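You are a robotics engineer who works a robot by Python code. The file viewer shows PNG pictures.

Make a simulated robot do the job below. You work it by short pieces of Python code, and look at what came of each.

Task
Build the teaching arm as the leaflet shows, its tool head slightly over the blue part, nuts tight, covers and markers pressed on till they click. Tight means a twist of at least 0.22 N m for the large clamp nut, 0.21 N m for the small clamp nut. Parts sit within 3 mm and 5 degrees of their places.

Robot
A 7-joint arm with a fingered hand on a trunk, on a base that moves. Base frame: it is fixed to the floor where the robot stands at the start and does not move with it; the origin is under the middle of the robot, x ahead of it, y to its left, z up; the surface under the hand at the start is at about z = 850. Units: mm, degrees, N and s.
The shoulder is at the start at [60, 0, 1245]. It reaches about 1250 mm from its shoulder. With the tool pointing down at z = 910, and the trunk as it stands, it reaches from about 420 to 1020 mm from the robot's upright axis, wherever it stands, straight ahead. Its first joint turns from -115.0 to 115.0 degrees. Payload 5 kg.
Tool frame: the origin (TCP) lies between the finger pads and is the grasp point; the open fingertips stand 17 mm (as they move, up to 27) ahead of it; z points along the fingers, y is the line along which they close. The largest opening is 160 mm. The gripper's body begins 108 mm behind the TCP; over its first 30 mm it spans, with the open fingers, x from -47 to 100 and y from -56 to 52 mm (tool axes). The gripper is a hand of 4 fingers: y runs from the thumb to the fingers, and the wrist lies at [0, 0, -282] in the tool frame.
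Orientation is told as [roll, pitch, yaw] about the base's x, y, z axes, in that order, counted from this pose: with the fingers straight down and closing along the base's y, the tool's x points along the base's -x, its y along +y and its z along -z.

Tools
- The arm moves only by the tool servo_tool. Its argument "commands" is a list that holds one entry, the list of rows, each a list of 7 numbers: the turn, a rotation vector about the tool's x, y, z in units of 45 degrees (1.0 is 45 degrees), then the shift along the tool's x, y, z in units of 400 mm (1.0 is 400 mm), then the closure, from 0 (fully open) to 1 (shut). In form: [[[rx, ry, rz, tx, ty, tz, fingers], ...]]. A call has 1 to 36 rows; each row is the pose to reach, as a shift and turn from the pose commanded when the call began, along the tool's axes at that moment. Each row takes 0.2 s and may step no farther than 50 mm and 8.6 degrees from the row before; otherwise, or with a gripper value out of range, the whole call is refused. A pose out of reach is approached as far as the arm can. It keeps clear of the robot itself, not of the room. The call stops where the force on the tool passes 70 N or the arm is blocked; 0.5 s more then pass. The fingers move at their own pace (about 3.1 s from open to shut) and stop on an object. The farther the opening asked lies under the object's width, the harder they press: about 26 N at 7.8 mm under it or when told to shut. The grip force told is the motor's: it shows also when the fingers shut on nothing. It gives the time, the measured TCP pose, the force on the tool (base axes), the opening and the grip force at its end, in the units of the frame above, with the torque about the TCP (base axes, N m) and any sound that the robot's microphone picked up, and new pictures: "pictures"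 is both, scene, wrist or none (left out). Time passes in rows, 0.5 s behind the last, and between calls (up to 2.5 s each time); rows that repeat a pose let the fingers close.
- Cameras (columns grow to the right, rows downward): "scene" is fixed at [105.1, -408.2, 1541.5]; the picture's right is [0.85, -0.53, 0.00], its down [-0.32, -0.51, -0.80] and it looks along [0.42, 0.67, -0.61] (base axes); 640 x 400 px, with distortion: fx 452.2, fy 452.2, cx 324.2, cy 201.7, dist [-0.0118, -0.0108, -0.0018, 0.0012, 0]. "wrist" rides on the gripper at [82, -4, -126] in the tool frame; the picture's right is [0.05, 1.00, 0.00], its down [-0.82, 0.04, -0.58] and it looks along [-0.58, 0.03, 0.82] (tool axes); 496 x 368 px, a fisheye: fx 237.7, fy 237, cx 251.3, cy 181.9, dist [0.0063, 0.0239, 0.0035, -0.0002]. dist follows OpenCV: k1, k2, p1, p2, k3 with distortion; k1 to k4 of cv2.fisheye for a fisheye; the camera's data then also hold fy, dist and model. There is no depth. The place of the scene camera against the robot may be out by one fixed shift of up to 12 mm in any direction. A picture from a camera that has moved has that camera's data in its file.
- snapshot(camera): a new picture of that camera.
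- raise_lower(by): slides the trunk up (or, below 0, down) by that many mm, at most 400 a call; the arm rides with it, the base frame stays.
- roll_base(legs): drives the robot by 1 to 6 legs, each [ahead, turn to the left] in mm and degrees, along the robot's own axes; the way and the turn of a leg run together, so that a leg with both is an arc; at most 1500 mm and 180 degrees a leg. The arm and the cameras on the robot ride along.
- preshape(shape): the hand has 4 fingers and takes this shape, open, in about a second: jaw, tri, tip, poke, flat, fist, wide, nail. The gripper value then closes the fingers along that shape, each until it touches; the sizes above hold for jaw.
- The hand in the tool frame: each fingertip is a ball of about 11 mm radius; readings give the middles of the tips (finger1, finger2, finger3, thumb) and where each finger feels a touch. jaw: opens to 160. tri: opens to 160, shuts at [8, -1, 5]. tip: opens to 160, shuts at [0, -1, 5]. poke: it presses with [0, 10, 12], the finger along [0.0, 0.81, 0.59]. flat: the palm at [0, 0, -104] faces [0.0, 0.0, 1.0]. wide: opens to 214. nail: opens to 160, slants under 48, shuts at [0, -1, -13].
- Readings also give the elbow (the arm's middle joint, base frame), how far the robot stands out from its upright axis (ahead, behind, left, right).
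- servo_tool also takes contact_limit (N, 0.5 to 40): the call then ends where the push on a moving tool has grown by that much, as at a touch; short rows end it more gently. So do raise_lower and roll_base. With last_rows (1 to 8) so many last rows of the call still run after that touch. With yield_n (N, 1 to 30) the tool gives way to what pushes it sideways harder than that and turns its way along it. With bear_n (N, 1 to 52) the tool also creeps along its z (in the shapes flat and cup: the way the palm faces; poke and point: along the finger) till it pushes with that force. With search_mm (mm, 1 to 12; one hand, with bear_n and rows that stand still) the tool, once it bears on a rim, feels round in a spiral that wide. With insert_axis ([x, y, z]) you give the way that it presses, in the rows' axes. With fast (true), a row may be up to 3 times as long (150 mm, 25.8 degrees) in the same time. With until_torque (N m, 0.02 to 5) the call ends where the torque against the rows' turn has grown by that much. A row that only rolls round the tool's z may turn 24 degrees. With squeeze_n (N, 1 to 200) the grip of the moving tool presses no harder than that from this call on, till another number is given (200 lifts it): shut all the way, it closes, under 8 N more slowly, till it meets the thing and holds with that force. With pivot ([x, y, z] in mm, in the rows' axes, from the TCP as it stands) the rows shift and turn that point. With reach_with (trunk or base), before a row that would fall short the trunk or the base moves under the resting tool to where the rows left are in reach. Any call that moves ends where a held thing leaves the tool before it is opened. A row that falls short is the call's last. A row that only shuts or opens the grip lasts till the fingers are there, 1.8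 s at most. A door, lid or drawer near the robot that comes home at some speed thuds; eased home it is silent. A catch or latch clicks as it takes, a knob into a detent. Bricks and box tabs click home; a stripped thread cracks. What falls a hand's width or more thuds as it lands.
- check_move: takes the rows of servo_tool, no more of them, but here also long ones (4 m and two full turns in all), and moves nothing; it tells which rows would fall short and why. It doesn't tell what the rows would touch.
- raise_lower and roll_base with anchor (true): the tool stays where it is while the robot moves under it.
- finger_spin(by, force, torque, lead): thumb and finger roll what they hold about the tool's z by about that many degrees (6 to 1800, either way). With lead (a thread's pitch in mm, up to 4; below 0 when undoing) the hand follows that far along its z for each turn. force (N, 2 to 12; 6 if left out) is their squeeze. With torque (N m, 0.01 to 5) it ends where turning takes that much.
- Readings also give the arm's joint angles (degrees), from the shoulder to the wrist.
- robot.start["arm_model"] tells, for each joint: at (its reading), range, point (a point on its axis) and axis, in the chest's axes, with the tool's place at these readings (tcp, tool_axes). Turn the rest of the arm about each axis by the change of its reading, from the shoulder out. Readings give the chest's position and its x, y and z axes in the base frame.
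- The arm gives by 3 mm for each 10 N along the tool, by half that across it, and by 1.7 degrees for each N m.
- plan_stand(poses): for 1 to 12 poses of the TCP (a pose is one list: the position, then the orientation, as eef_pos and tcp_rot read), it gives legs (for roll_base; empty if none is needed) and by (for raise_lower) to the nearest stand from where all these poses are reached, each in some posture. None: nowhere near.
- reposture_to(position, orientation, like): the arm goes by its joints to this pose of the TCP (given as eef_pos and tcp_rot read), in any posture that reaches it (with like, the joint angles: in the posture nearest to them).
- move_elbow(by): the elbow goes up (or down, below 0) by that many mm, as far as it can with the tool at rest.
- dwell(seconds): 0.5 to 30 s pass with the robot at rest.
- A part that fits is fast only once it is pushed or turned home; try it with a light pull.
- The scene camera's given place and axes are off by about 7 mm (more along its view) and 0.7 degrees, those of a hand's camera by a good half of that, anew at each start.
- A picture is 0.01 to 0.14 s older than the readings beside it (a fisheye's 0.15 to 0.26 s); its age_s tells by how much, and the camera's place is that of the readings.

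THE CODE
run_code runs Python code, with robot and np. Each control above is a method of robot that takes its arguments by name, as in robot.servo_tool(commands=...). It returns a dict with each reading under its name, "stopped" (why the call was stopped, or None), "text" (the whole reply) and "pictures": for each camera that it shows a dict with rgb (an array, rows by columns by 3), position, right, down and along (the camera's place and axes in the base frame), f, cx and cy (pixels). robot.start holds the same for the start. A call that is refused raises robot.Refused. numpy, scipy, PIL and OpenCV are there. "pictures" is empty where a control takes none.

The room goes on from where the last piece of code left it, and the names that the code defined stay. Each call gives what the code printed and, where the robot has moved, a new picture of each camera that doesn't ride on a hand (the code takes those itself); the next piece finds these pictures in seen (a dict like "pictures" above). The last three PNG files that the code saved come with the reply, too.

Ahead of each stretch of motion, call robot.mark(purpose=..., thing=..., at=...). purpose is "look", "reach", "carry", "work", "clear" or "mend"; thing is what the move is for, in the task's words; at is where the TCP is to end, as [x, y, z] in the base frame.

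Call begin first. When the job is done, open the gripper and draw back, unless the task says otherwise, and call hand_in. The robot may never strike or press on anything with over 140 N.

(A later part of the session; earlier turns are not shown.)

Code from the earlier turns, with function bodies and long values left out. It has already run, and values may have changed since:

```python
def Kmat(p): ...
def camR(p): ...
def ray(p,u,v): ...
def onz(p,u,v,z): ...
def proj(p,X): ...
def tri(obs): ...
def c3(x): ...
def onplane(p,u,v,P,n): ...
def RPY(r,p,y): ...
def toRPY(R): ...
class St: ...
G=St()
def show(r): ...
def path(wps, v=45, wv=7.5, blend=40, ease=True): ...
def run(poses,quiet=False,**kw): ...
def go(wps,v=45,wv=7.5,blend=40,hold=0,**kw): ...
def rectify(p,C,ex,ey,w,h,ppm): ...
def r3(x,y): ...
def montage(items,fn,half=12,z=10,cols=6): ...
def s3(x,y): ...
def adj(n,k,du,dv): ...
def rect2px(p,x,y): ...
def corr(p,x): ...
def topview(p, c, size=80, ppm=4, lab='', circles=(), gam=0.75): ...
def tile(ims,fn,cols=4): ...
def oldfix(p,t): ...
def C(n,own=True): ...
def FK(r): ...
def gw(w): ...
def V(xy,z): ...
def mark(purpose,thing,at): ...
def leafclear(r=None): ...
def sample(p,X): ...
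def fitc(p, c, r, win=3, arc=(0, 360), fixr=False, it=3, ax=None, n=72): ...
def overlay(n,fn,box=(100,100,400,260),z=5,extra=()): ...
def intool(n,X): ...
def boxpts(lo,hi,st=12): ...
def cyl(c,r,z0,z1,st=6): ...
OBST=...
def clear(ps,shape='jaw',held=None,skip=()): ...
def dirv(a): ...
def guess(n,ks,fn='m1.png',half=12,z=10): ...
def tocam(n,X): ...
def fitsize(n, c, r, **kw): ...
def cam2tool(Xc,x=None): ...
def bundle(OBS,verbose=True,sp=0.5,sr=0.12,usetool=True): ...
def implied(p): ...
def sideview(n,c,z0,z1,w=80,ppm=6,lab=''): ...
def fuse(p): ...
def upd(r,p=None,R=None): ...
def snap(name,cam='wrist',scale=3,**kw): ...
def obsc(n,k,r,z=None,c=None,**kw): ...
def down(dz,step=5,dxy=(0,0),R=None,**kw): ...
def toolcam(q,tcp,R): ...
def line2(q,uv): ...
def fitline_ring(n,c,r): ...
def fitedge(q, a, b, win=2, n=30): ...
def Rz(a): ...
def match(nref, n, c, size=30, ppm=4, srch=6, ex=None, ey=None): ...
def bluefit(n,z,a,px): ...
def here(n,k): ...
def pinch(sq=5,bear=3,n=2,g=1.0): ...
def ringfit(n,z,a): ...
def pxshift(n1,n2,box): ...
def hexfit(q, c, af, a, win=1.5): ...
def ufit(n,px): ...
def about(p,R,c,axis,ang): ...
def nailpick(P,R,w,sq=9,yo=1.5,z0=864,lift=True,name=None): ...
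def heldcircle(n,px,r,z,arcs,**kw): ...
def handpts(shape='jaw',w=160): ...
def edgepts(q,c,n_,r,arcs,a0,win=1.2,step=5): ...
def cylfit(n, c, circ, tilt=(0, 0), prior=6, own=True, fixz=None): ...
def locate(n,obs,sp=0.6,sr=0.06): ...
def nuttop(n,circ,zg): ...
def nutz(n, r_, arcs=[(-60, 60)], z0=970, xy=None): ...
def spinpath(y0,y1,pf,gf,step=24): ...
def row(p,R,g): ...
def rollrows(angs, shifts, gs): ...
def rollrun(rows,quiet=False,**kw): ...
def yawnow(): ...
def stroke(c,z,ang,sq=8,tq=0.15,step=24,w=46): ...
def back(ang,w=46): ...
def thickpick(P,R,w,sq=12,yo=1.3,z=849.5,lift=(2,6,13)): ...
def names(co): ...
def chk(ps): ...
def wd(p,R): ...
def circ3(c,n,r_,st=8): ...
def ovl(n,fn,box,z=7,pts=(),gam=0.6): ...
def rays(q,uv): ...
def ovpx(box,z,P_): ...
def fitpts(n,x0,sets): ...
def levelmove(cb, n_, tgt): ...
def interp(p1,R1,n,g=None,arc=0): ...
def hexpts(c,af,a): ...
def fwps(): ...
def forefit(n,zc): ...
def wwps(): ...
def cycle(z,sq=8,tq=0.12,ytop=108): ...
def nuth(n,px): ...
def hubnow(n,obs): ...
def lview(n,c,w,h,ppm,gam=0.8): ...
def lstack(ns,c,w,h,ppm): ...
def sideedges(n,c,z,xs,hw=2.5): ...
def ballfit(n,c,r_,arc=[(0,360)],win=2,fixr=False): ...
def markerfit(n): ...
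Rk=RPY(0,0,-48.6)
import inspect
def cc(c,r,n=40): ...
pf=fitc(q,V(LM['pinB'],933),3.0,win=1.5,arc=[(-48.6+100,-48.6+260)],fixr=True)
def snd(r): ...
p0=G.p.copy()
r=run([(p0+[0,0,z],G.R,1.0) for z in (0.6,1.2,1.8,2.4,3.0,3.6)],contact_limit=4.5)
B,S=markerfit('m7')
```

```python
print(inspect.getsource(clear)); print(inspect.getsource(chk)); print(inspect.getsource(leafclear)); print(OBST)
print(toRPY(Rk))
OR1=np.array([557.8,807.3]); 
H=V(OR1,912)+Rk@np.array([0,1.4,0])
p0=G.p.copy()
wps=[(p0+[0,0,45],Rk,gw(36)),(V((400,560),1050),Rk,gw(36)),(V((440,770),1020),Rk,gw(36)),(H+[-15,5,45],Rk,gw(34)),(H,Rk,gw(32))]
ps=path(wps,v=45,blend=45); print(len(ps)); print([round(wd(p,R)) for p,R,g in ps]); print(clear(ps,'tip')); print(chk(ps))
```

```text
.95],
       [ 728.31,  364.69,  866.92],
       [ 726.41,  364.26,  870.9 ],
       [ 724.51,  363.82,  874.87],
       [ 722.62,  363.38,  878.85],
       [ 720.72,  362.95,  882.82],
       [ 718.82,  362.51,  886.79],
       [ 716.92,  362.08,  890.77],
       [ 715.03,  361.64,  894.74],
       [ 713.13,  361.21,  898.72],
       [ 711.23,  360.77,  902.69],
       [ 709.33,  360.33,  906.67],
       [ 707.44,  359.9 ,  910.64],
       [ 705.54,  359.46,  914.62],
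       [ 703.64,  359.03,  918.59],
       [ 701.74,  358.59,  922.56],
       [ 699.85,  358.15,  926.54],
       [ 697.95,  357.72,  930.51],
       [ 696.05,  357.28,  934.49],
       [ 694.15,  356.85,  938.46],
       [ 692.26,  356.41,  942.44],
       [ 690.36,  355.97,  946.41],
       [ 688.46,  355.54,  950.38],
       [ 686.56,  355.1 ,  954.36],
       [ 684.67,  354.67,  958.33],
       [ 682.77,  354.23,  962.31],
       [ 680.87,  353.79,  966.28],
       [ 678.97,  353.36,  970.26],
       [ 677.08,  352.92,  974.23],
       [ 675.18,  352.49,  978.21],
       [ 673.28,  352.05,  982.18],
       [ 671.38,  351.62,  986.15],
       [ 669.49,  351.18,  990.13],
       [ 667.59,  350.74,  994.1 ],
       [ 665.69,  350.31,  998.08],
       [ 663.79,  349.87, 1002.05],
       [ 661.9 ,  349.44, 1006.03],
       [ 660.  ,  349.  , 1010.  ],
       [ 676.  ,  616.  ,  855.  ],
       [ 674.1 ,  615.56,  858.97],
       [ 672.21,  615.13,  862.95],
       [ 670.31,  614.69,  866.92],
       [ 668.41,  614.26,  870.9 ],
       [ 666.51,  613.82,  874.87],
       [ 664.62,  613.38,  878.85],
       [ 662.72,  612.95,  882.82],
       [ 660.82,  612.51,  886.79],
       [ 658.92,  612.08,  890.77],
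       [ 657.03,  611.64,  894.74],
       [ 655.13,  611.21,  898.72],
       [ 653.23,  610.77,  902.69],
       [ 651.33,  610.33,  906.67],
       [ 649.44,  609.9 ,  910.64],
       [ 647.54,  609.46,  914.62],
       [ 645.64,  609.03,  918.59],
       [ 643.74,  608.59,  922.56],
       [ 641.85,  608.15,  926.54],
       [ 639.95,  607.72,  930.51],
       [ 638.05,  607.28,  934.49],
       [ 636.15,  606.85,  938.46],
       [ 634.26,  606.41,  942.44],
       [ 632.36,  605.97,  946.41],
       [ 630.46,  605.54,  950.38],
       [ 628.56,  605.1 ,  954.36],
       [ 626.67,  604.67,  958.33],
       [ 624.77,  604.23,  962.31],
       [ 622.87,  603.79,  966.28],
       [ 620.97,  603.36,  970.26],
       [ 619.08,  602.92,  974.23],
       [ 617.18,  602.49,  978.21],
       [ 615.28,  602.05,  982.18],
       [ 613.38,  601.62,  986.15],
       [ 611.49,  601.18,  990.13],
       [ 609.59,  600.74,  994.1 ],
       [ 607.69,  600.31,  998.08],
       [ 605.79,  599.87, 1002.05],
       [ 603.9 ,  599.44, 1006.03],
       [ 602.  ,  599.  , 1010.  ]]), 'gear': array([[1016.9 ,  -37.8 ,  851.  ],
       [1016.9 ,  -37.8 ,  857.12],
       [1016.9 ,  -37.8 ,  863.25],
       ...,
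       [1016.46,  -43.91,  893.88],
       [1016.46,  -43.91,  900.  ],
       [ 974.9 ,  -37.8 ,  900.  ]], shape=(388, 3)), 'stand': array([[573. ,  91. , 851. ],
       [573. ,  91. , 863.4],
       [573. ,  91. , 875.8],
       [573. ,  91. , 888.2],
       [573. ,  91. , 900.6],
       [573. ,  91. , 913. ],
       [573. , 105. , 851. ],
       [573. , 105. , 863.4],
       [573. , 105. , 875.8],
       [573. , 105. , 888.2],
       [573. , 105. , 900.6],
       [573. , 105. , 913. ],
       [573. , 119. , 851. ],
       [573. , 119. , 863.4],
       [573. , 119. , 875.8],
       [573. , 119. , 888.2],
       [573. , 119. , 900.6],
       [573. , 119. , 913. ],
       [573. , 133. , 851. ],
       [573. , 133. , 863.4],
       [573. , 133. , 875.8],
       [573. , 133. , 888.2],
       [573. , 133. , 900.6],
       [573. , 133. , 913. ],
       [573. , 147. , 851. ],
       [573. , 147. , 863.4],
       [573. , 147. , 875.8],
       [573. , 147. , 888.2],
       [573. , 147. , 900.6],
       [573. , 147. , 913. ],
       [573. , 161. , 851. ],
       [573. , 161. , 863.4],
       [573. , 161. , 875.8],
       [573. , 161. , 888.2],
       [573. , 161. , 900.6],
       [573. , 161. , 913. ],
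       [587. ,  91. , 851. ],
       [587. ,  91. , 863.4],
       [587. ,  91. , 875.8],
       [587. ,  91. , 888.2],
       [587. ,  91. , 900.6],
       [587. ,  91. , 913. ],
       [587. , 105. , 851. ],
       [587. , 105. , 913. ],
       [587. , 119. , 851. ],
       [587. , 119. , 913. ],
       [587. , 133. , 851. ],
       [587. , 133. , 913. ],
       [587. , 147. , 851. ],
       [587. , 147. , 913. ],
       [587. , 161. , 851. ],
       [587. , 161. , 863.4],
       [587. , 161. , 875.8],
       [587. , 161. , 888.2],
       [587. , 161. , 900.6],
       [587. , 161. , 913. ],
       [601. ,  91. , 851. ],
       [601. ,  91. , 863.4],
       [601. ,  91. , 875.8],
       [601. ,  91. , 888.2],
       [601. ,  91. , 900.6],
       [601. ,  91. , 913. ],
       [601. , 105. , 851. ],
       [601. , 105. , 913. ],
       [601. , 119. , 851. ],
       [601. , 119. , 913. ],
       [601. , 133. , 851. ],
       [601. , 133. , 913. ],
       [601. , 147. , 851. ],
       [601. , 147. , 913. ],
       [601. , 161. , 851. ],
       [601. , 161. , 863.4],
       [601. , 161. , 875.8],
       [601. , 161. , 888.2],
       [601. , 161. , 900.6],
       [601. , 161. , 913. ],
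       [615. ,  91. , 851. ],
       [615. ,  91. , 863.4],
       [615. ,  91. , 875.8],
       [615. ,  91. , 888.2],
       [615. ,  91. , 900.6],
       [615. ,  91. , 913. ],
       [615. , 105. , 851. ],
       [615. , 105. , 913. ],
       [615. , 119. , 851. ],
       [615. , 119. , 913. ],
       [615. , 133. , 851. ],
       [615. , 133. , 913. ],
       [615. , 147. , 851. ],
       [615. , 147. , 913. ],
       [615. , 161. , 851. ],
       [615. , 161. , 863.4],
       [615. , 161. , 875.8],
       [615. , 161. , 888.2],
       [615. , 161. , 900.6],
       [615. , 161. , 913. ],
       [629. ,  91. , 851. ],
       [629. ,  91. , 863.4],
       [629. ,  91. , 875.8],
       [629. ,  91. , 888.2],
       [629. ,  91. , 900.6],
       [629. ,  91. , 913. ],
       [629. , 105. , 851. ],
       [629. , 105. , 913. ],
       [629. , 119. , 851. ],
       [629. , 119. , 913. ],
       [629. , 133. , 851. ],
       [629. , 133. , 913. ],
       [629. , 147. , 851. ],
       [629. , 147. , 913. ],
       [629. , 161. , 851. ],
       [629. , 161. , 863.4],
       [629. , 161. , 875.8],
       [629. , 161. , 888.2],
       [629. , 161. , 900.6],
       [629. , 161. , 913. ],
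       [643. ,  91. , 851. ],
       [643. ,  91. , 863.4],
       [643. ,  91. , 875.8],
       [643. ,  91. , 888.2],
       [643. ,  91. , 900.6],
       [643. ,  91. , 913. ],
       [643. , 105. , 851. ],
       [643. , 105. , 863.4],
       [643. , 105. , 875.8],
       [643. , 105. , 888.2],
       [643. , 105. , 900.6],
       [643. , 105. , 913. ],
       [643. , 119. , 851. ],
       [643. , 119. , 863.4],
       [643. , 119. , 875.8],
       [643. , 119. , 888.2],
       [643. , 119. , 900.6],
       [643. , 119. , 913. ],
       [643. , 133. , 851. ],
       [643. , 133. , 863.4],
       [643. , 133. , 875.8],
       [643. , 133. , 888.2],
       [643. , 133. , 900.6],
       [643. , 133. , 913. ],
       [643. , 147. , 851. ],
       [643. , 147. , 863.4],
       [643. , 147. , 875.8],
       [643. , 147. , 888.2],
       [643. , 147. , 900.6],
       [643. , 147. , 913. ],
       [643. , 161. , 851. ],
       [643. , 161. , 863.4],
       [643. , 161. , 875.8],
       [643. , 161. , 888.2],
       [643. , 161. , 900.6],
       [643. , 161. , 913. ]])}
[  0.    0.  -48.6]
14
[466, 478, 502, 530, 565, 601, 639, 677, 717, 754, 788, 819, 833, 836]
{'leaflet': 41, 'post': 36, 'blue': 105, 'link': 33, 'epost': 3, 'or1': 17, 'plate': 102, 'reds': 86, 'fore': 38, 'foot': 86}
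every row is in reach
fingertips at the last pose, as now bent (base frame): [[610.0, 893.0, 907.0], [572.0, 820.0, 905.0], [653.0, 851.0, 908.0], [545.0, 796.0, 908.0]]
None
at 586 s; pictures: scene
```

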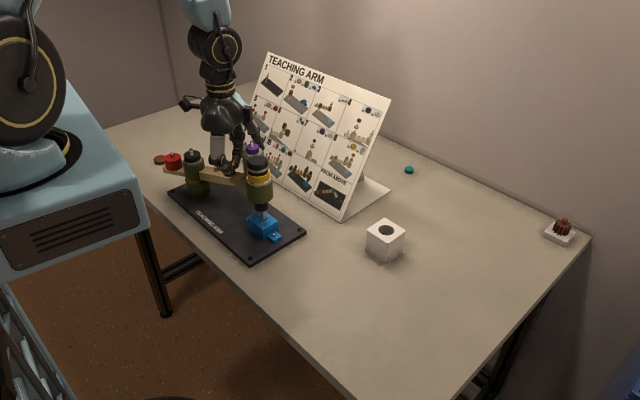

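```python
p0=G.p.copy()
mark('clear','orange marker',p0+[0,0,35])
rel=[(p0,Rk,gw(26)),(p0,Rk,gw(34)),(p0+[0,0,4],Rk,gw(34)),(p0+[-1,1,15],Rk,gw(34))]
r=run(rel,quiet=True); 
mark('reach','second orange marker',V(OR1,875.6))
wps=[(p0+[-8,9,50],Rk,gw(34)),(V((395,560),1050),Rk,gw(34)),(V((435,770),1020),Rk,gw(34)),(H+[-15,5,45],Rk,gw(34)),(H,Rk,gw(32))]
ps=path(wps,v=45,blend=45)
r=run(ps+[ps[-1]]*2)
snap('o1')
```

```text
t 591.5 pos [557.5, 810.1, 913.3] rot [-0.1, 0.3, -48.4] F [0.5, -0.1, 0.0] T [-0.03, -0.03, 0.01] w 32.6 gf 0.0 stop None
    mean force: [0.01, -0.02, -0.67]
    fingertips: [[29.6, 121.5, -12.7], [-1.0, 26.0, 5.9], [-30.3, 125.4, -14.4], [0.2, -29.1, 3.7]]
    joint angles: [-55.6, 68.0, -17.4, 70.3, 23.3, 45.2, -5.0]
    joints allow a turn about the tool's z of: [200.0, -210.0]
at 591 s; pictures: scene, o1.png
```

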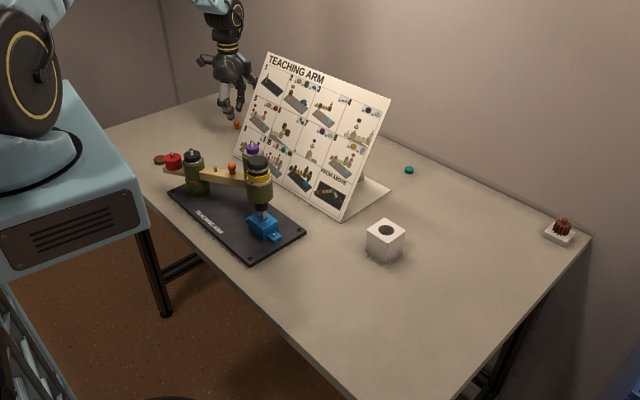

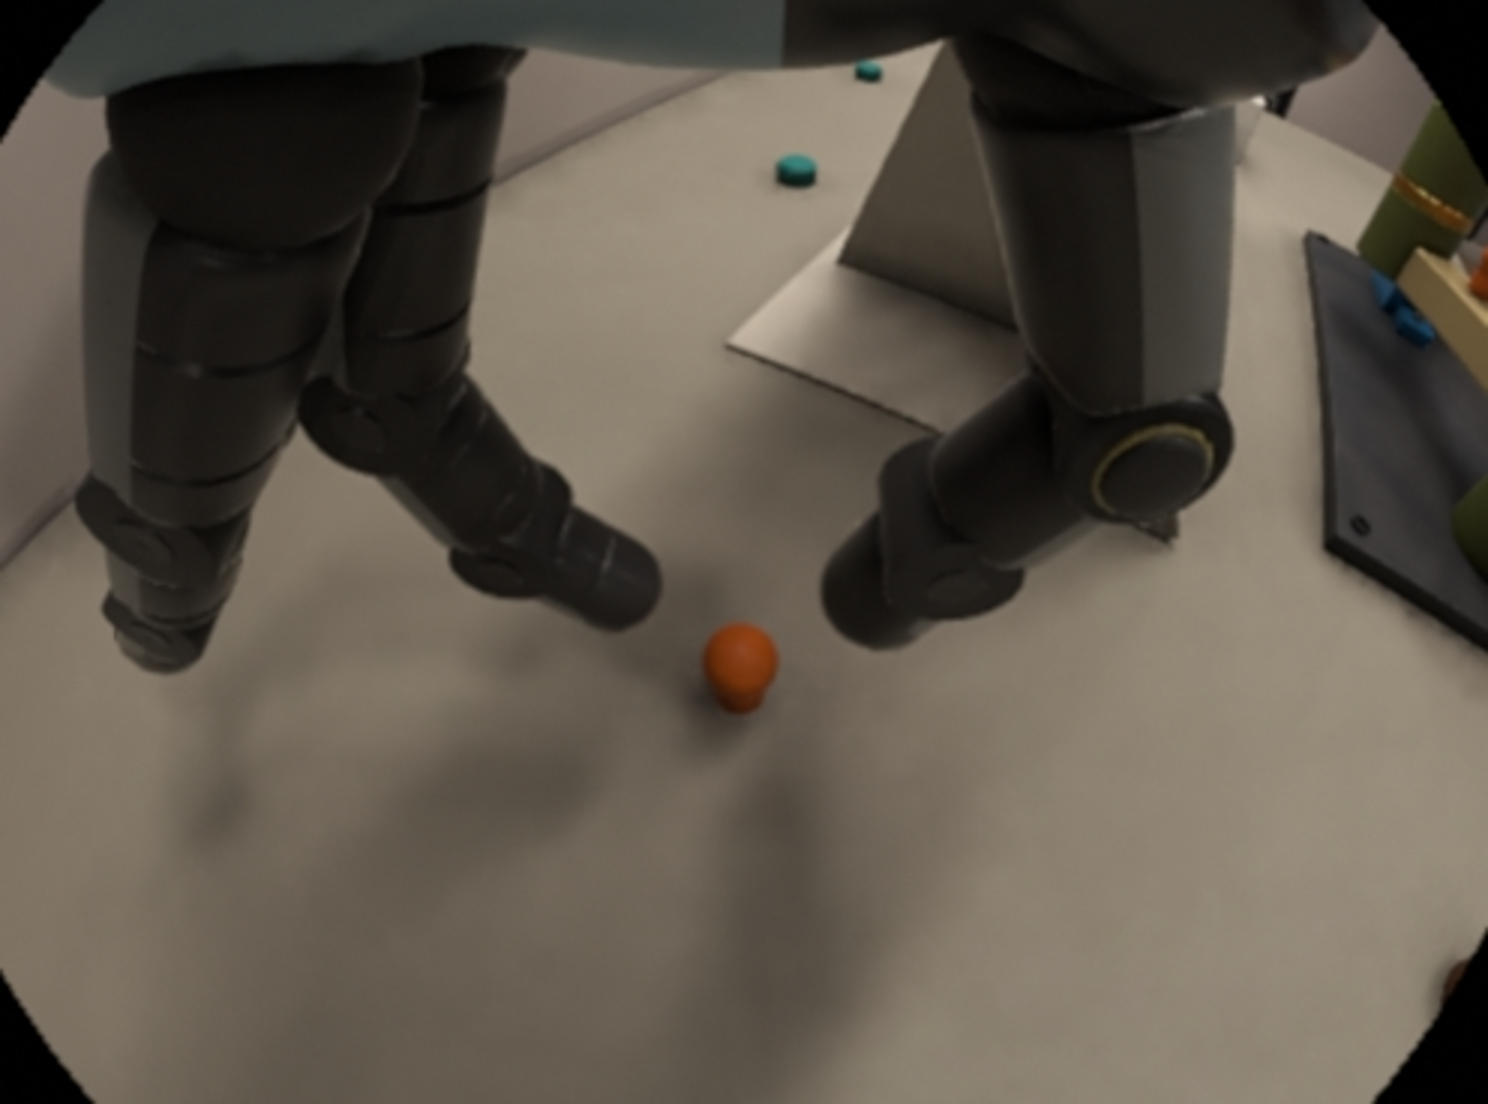

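```python
q=C('o1')
bf=ballfit('o1',V(OR1,870.7),9.8,arc=[(0,360)],win=3,fixr=True); print(bf)
Bc=onz(q,*proj(q,bf[0])[0],870.7); print(Bc, G.p, G.mp)
sf=fitc(q,V(Bc,851),7.2,win=2.5,arc=[(-48.6+110,-48.6+250)],fixr=True); print(sf)
print(onz(q,*r3(796,165),863),onz(q,*r3(868,68),863))
ovl('o1','a.png',(205,105,295,185),z=10,pts=[cc(Bc,9.8),cc(sf[0],7.2)])
```

```text
(array([558.42, 807.83, 870.71]), 9.8, 0.1)
[558.43 807.82 870.7 ] [557.08 809.66 914.05] [557.08 809.66 914.05]
(array([558.75, 807.6 , 851.  ]), 7.2, 0.09)
[757.87 556.19 863.  ] [863.09 338.92 863.  ]
at 591 s; pictures: a.png
```

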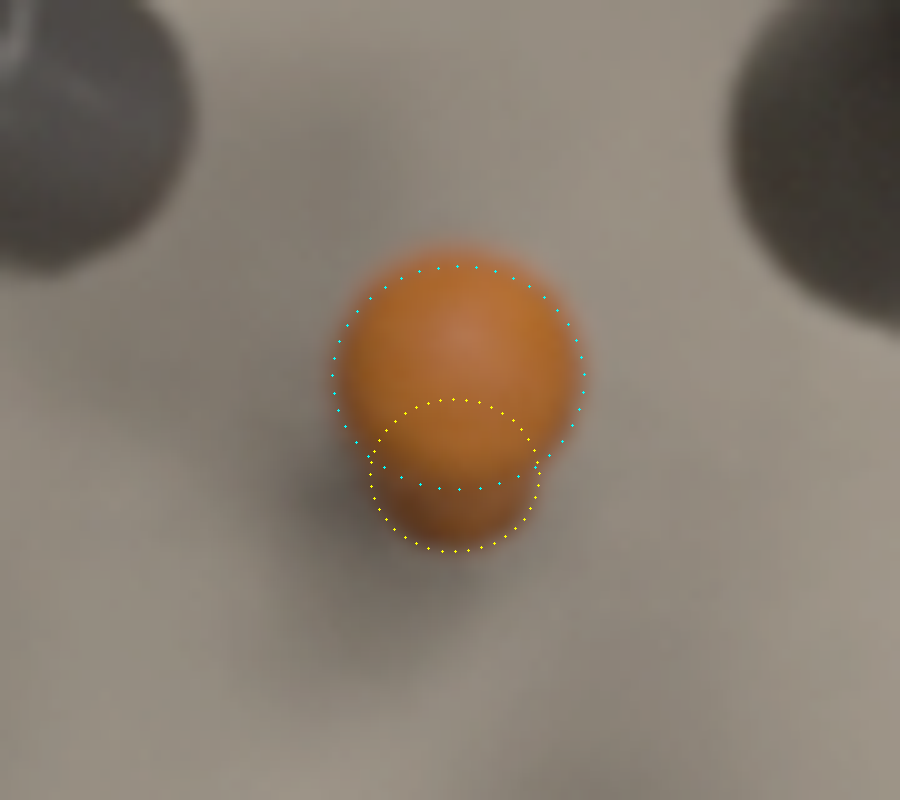

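```python
OR1=np.array([558.55,807.7]); T=V(OR1,875.6)+Rk@np.array([0,1.4,0])
ps=interp(T,Rk,6,g=gw(27))
r=run(ps+[ps[-1]])
snap('o2'); q=C('o2')
bf=ballfit('o2',V(OR1,870.7),9.8,arc=[(0,360)],win=3,fixr=True); Bc=onz(q,*proj(q,bf[0])[0],870.7); print(bf,Bc,intool('o2',Bc),G.p)
```

```text
t 592.9 pos [560.0, 807.0, 874.0] rot [-0.1, 0.3, -48.4] F [0.2, 0.1, -0.3] T [-0.01, 0.01, -0.02] w 25.7 gf 0.1 stop None
    fingertips: [[30.5, 125.3, -15.2], [-0.3, 23.3, 7.3], [-30.3, 125.4, -14.4], [0.3, -25.9, 3.2]]
    joint angles: [-54.8, 71.4, -16.5, 68.4, 23.4, 43.5, -5.1]
    joints allow a turn about the tool's z of: [200.0, -210.0]
(array([557.95, 808.04, 870.28]), 9.8, 0.12) [557.78 808.23 870.7 ] [ 1.56 -0.88  3.67] [559.48 807.64 874.36]
at 593 s; pictures: scene, o2.png
```

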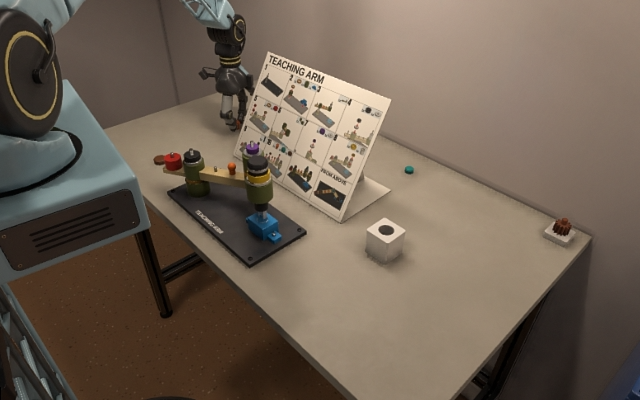

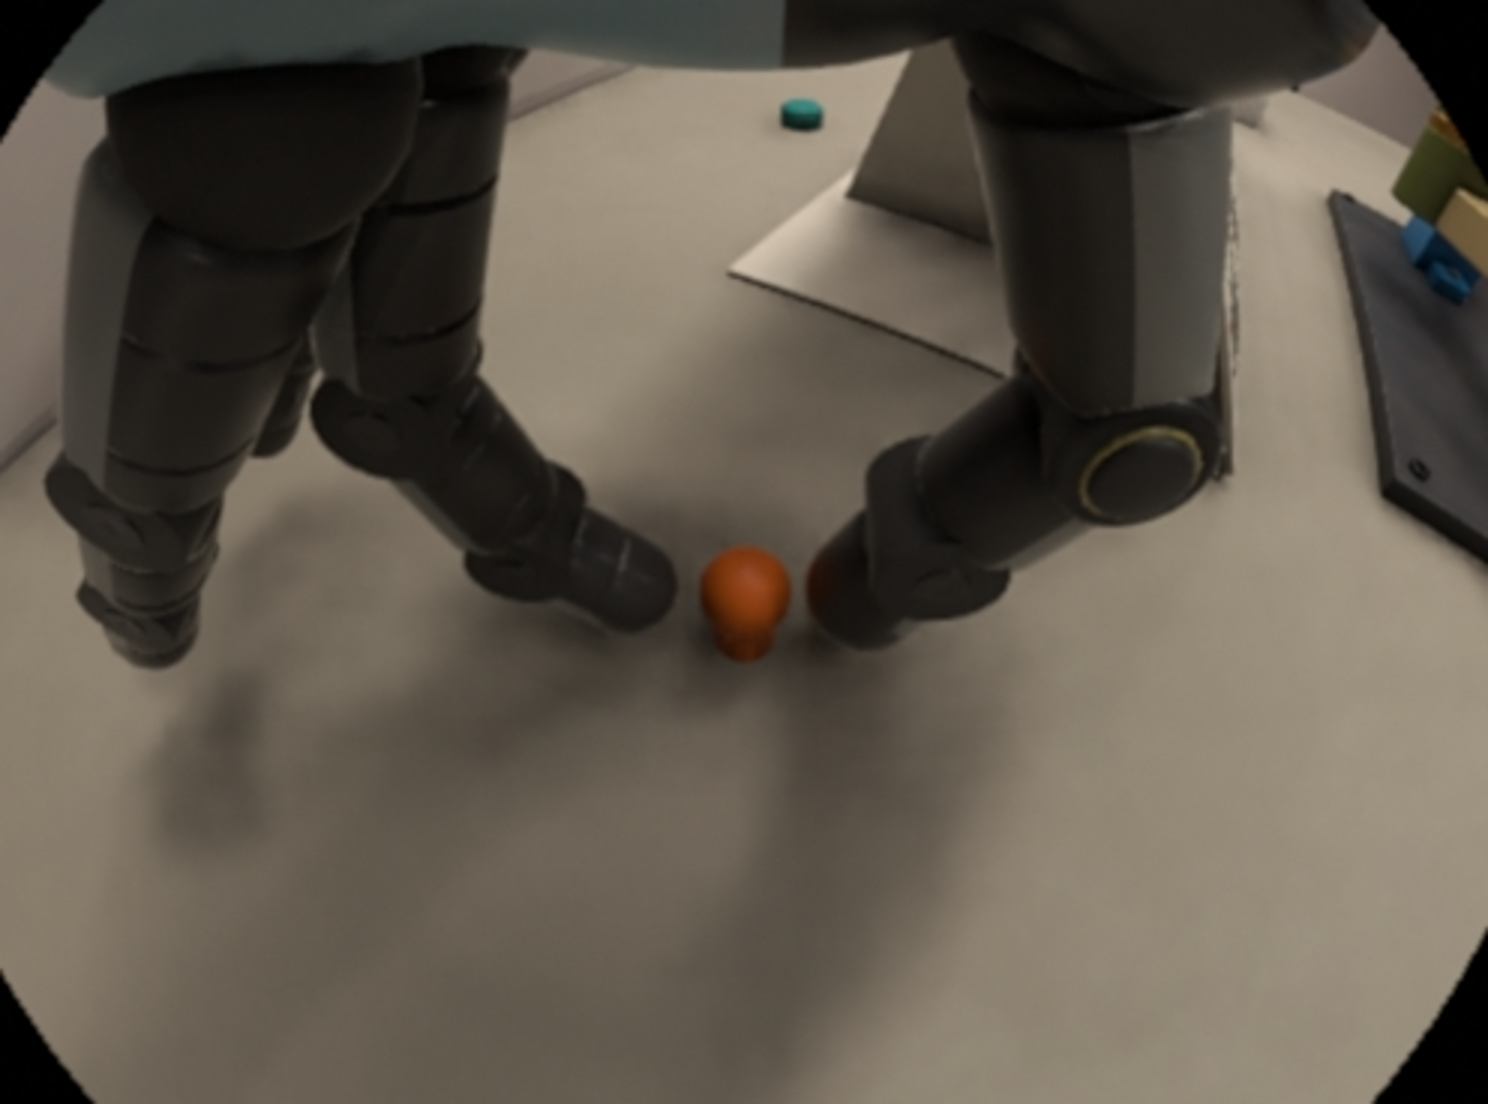

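```python
T=G.p+G.R@np.array([1.4,0.2,-1.0])
r=run([(T,Rk,gw(25)),(T,Rk,1.0),(T,Rk,1.0),(T,Rk,1.0),(T,Rk,1.0)],squeeze_n=14)
snap('o3'); q=C('o3'); DZM=q['position'][2]-870.7; print(DZM)
B,S=markerfit('o3'); print(B,S,intool('o3',B),intool('o3',S))
```

```text
t 595.0 pos [559.7, 808.1, 875.7] rot [0.0, -0.3, -48.8] F [-0.7, 0.3, -0.3] T [-0.04, 0.01, -0.03] w 15.2 gf 14.3 stop None
    mean force: [0.24, 0.06, 0.09]
    fingertips: [[29.7, 98.1, 3.3], [-0.1, 16.9, 6.0], [-30.3, 96.7, 3.2], [0.1, -19.7, 4.2]]
    touch: [-, [-0.1, 8.7, 3.6], -, [-0.6, -10.1, 3.3]]
    joint angles: [-55.3, 71.4, -17.0, 68.4, 23.3, 43.4, -4.2]
    joints allow a turn about the tool's z of: [190.0, -210.0]
126.79963440949302
[559.07 807.89 870.7 ] [559.49 807.98 851.1 ] [-0.71 -0.12  4.7 ] [-0.82  0.22 24.3 ]
at 595 s; pictures: scene, o3.png
```

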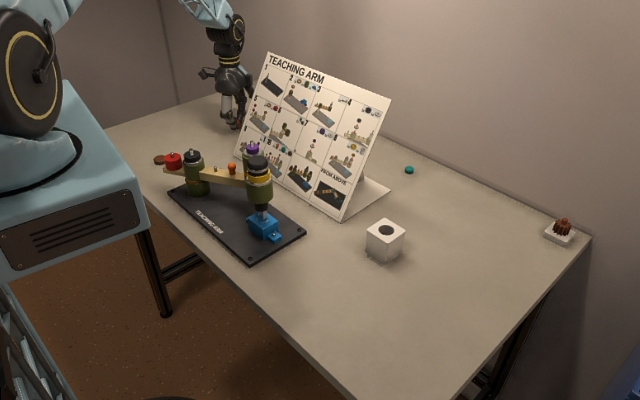

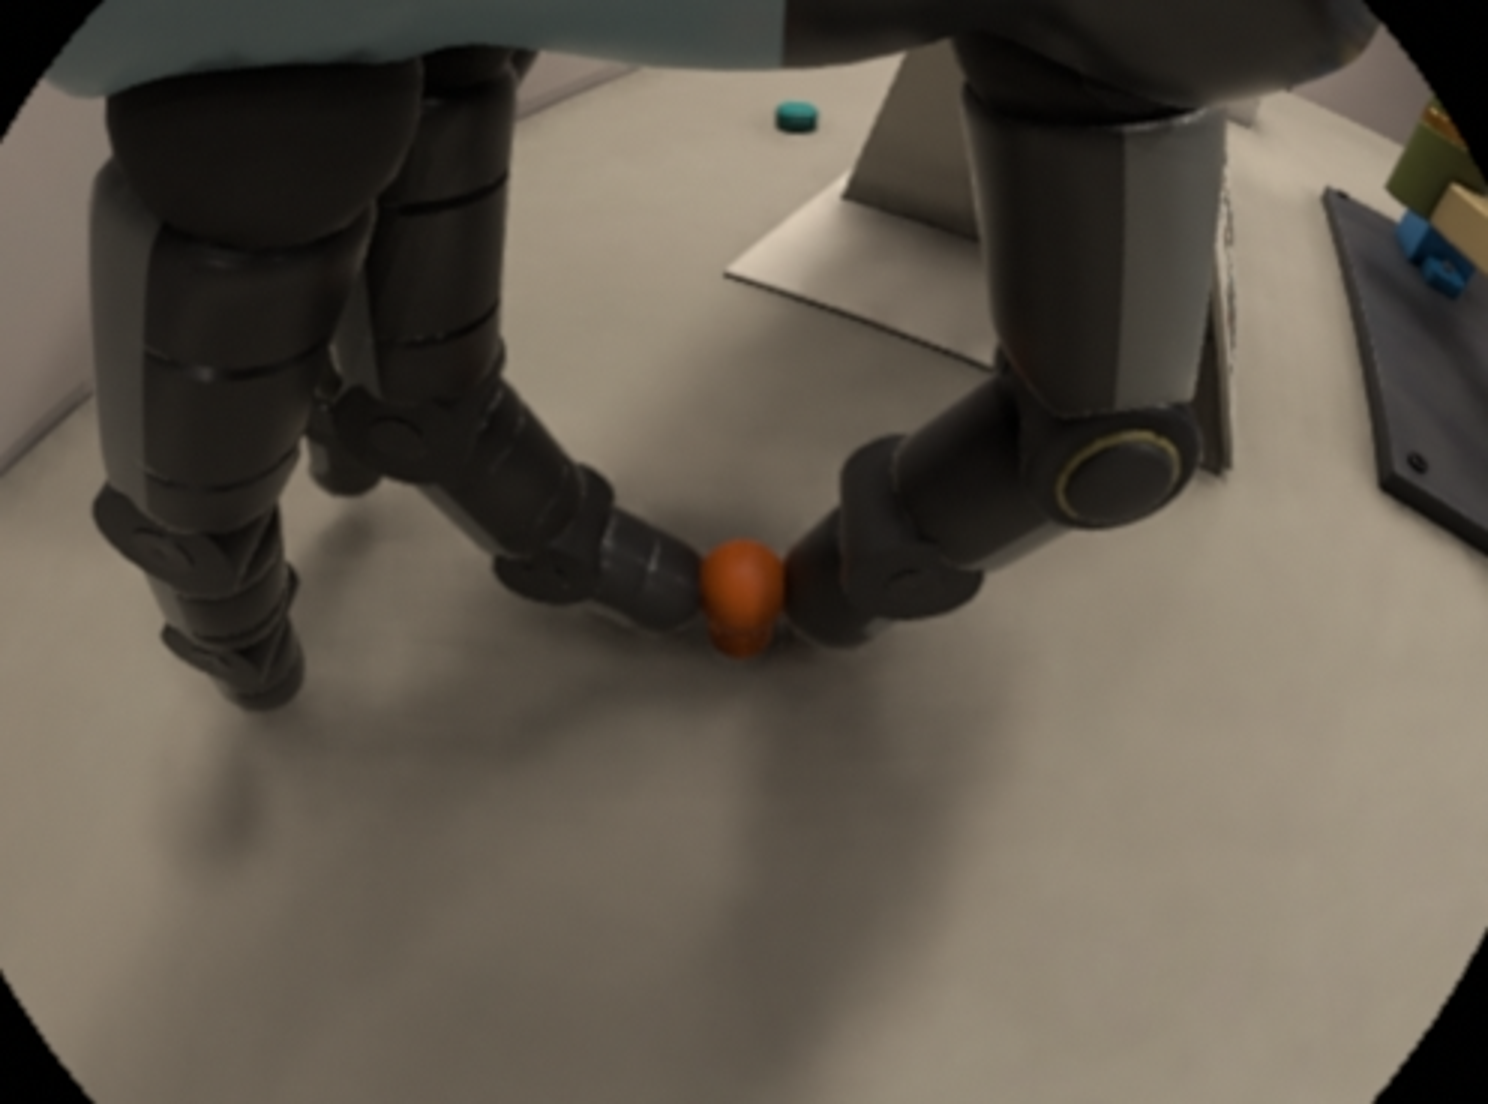

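```python
PA=np.array([374.7,486.4]); off=Rk@np.array([-0.8,0.2,24.3]); H=V(PA,953)-off; print(H)
mark('carry','second orange marker',V(H,958.5))
p0=G.p.copy()
wps=[(p0+[0,0,45],Rk,1.0),(V((440,765),1015),Rk,1.0),(V((392,570),1050),Rk,1.0),(V(H,1030),Rk,1.0),(H,Rk,1.0)]
ps=path(wps,v=42,blend=40); print(len(ps),clear(ps,'tip'))
r=run([(p0+[0,0,z],Rk,1.0) for z in (2,7)]+ps[0:]+[ps[-1]]*3) if ps[0][0][2]>p0[2]+10 else None
snap('o4')
```

```text
[374.02 486.87 977.3 ]
14 {'leaflet': 47, 'post': 3, 'link': 27, 'epost': 35, 'or1': 3, 'plate': 96, 'reds': 51, 'fore': 71, 'foot': 101}
t 598.9 pos [373.4, 486.2, 977.1] rot [0.0, -0.3, -48.8] F [-0.3, 0.1, 0.3] T [0.01, -0.02, -0.02] w 15.1 gf 13.9 stop None
    mean force: [-0.04, -0.16, -0.14]
    fingertips: [[30.0, 95.0, 3.7], [-0.1, 16.9, 6.0], [-30.0, 95.2, 3.6], [0.1, -19.7, 4.2]]
    touch: [-, [0.6, 9.3, 3.7], -, [0.3, -10.1, 3.9]]
    joint angles: [-44.7, 39.0, -7.1, 132.5, 25.7, 9.7, -22.7]
    joints allow a turn about the tool's z of: [240.0, -240.0]
at 599 s; pictures: scene, o4.png
```

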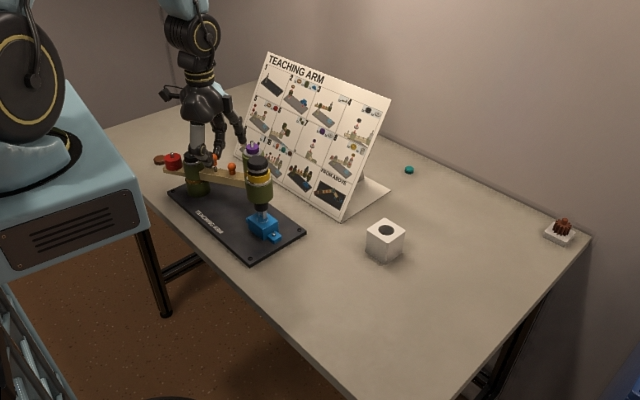

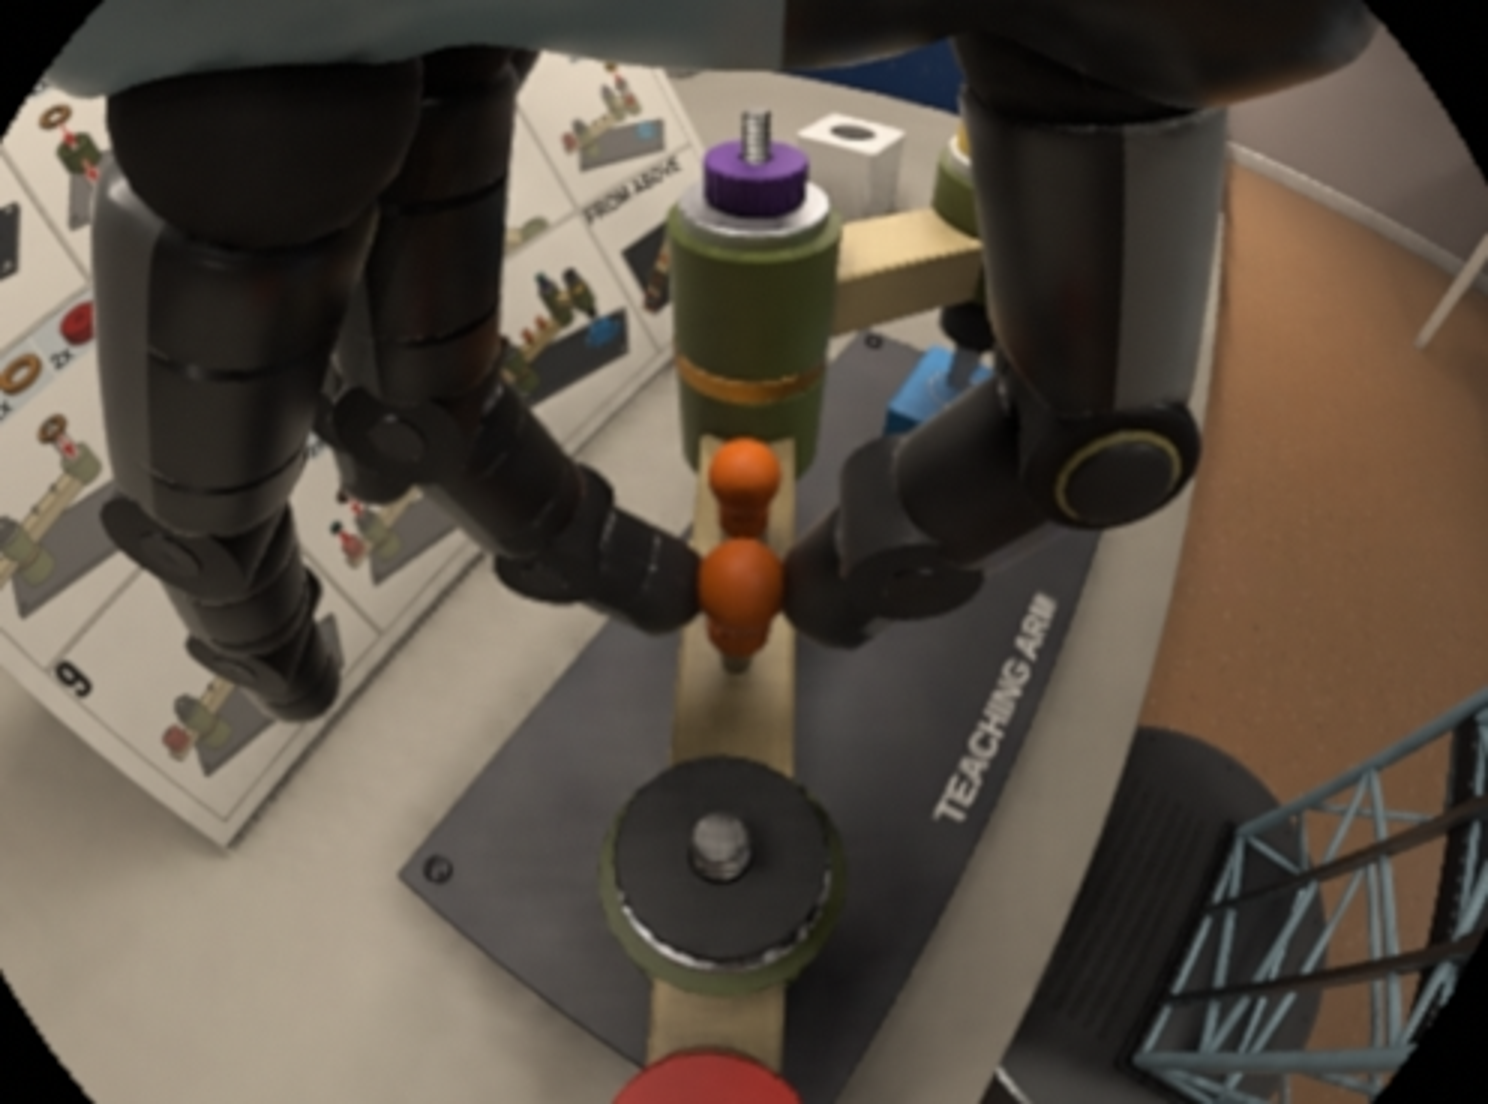

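```python
q=hubnow('o4',{'post':(721,838),'sc2':(438,869),'estud':(756,116)})
B,S=markerfit('o4'); print(B,S,intool('o4',B),intool('o4',S))
pf=fitc(q,V(PA,933),3.0,win=1.5,arc=[(-48.6+100,-48.6+260)],fixr=True); print(pf,(pf[0]-S)[:2])
ovl('o4','a.png',(205,105,295,185),z=10,pts=[cc(S,7.2),cc(pf[0],3),cc(B,9.8)])
```

```text
DP [ 0.43 -0.2  -0.33  0.01  0.    0.02] {'post': np.float64(0.2), 'sc2': np.float64(0.2), 'estud': np.float64(0.3)}
[373.42 485.99 972.05] [373.71 486.53 952.45] [-0.77  0.33  4.51] [-0.46  0.9  24.11]
(array([374.8 , 486.39, 933.  ]), 3.0, 0.12) [ 1.09 -0.14]
at 599 s; pictures: a.png
```

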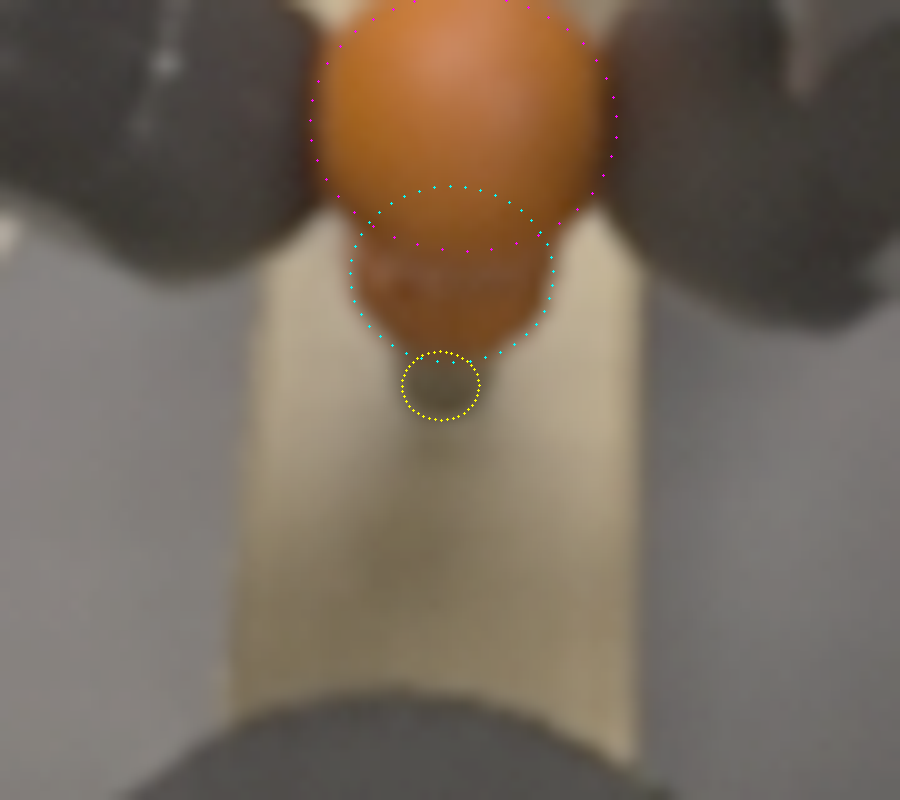

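```python
d=np.array([1.0,-0.1])
mark('work','second orange marker onto its pin',V(G.p[:2]+d,958.5))
r=down(13,step=2,dxy=d,contact_limit=2.5)
if not r['stopped'] and G.mp[2]<966:
    r=down(8,step=1.5,contact_limit=9,squeeze_n=22)
print(snd(r))
```

```text
t 600.7 pos [374.3, 485.4, 966.7] rot [0.0, -0.3, -48.8] F [0.0, -2.2, -0.9] T [-0.01, 0.0, -0.02] w 15.2 gf 14.2 stop stopped in row 7: the force on the tool changed by as much as was asked; the commanded pose now lies on the row's line, as far along as the tool got
    fingertips: [[30.0, 95.0, 3.7], [-0.1, 16.9, 6.0], [-30.0, 95.2, 3.6], [0.1, -19.7, 4.2]]
    touch: [-, [0.3, 9.0, 3.9], -, [-0.5, -9.5, 3.8]]
    joint angles: [-44.0, 40.1, -6.4, 132.1, 25.7, 8.9, -22.8]
    joints allow a turn about the tool's z of: [240.0, -240.0]
    stopped in row 7: the force on the tool changed by as much as was asked; the commanded pose now lies on the row's line, as far along as the tool got
[]
at 601 s; pictures: scene
```

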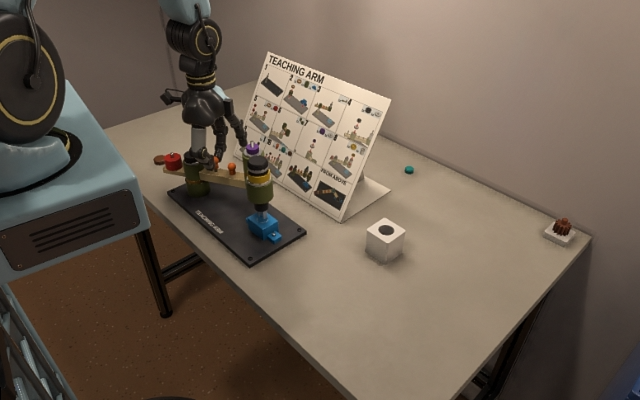

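```python
snap('o5'); q=C('o5')
B,S=markerfit('o5'); print(G.p,B,S,intool('o5',B),intool('o5',S))
ovl('o5','a.png',(205,105,295,185),z=10,pts=[cc(S,7.2),cc(pf[0],3),cc(B,9.8)])
```

```text
[373.83 486.04 968.17] [374.65 485.1  963.47] [374.88 485.26 943.87] [-1.22  0.    4.7 ] [-1.16  0.28 24.3 ]
at 601 s; pictures: o5.png, a.png
```

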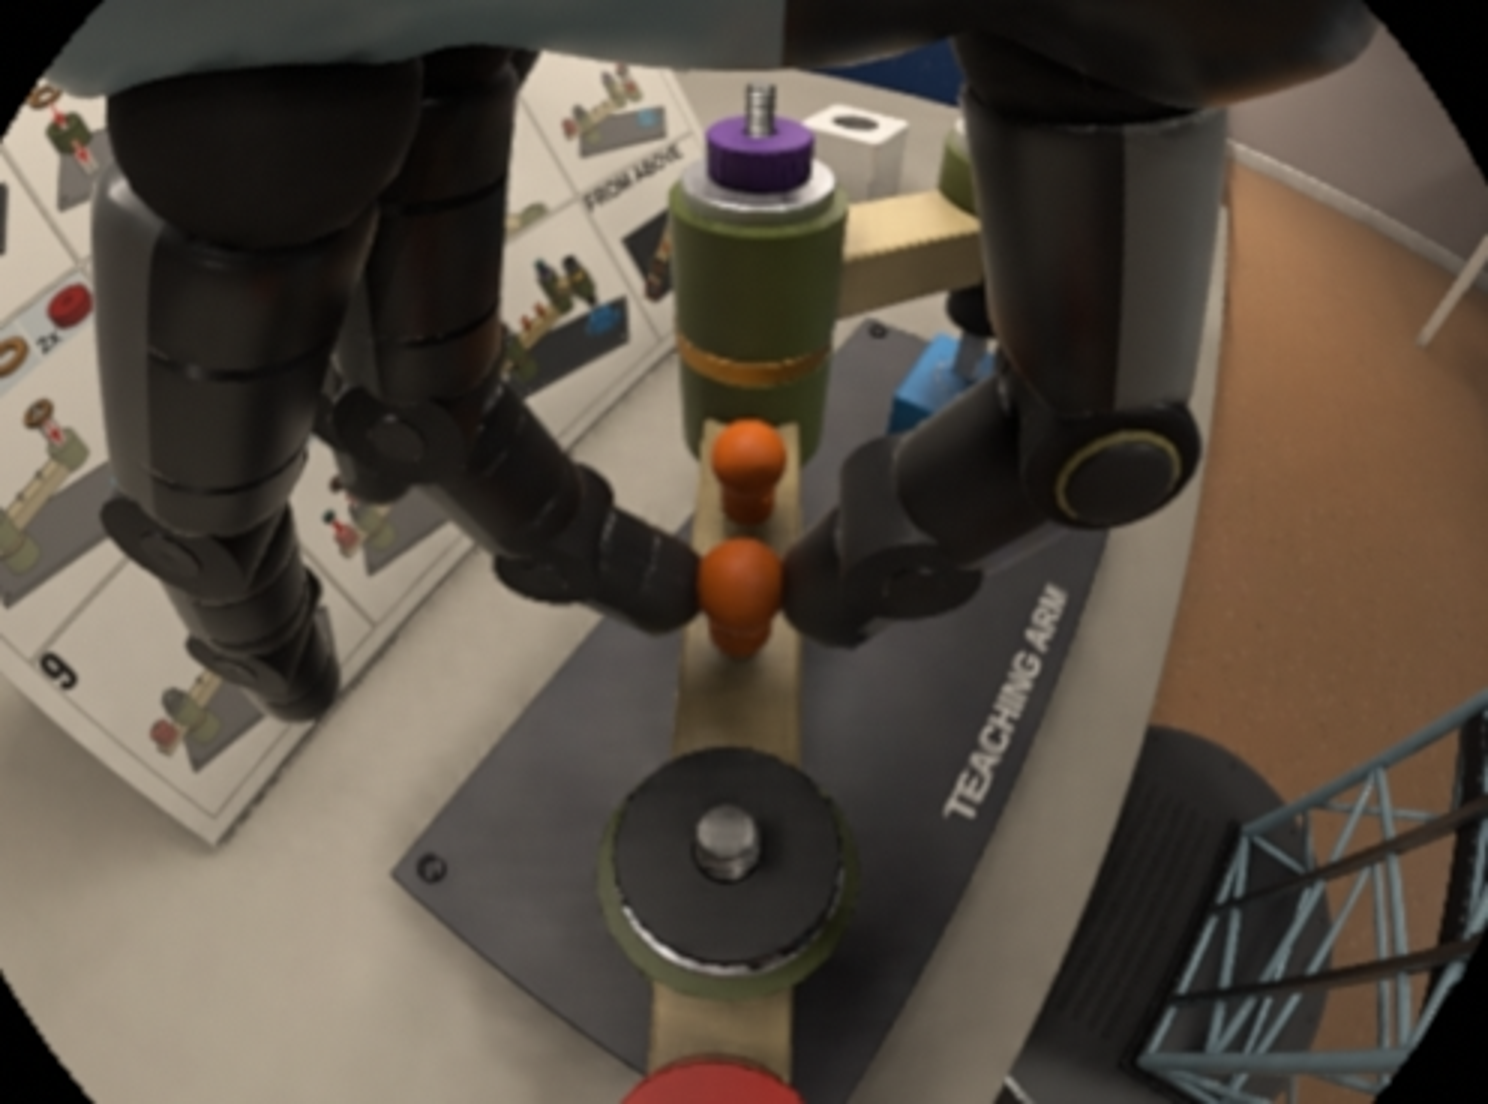

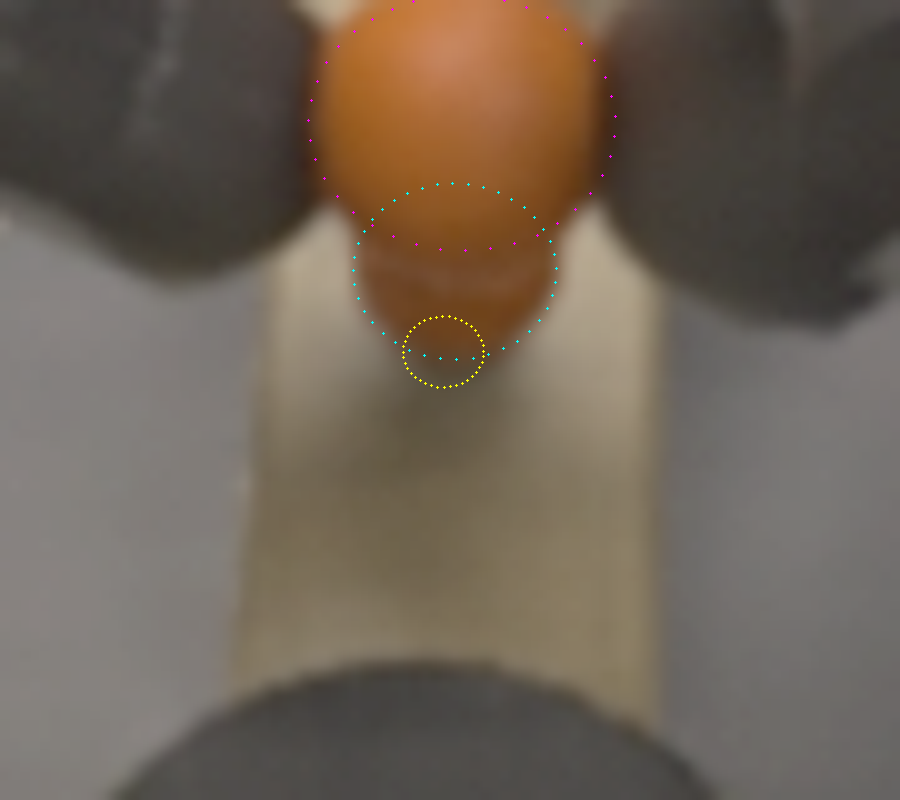

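```python
r=down(5,step=1.5,dxy=(-0.1,-0.4),contact_limit=4)
if not r['stopped']:
    r=down(8,step=1.5,contact_limit=9,squeeze_n=22)
print(snd(r))
```

```text
t 602.0 pos [375.4, 485.1, 962.4] rot [0.0, -0.3, -48.8] F [-1.0, -1.2, 0.1] T [0.0, 0.05, -0.02] w 15.2 gf 13.8 stop None
    fingertips: [[30.0, 95.0, 3.7], [-0.1, 16.9, 6.0], [-30.0, 95.2, 3.6], [0.1, -19.7, 4.2]]
    touch: [-, [-0.1, 9.4, 4.3], -, [-0.1, -9.9, 2.4]]
    joint angles: [-43.5, 40.7, -6.0, 131.9, 25.7, 8.4, -23.0]
    joints allow a turn about the tool's z of: [240.0, -240.0]
t 603.9 pos [375.0, 485.3, 958.7] rot [0.0, -0.3, -48.8] F [-0.7, -1.7, 2.6] T [0.02, 0.0, 0.0] w 15.1 gf 22.2 stop stopped in row 6: the force on the tool changed by as much as was asked; the commanded pose now lies on the row's line, as far along as the tool got
    fingertips: [[30.0, 95.0, 3.7], [-0.1, 16.9, 6.0], [-29.8, 94.7, 5.0], [0.4, -19.2, 2.7]]
    touch: [-, [0.7, 9.4, 3.7], -, [-0.1, -9.1, 2.7]]
    joint angles: [-43.2, 41.2, -5.6, 131.9, 25.7, 7.9, -23.0]
    joints allow a turn about the tool's z of: [240.0, -240.0]
    heard: snap
    stopped in row 6: the force on the tool changed by as much as was asked; the commanded pose now lies on the row's line, as far along as the tool got
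['heard: snap']
at 604 s; pictures: scene
```

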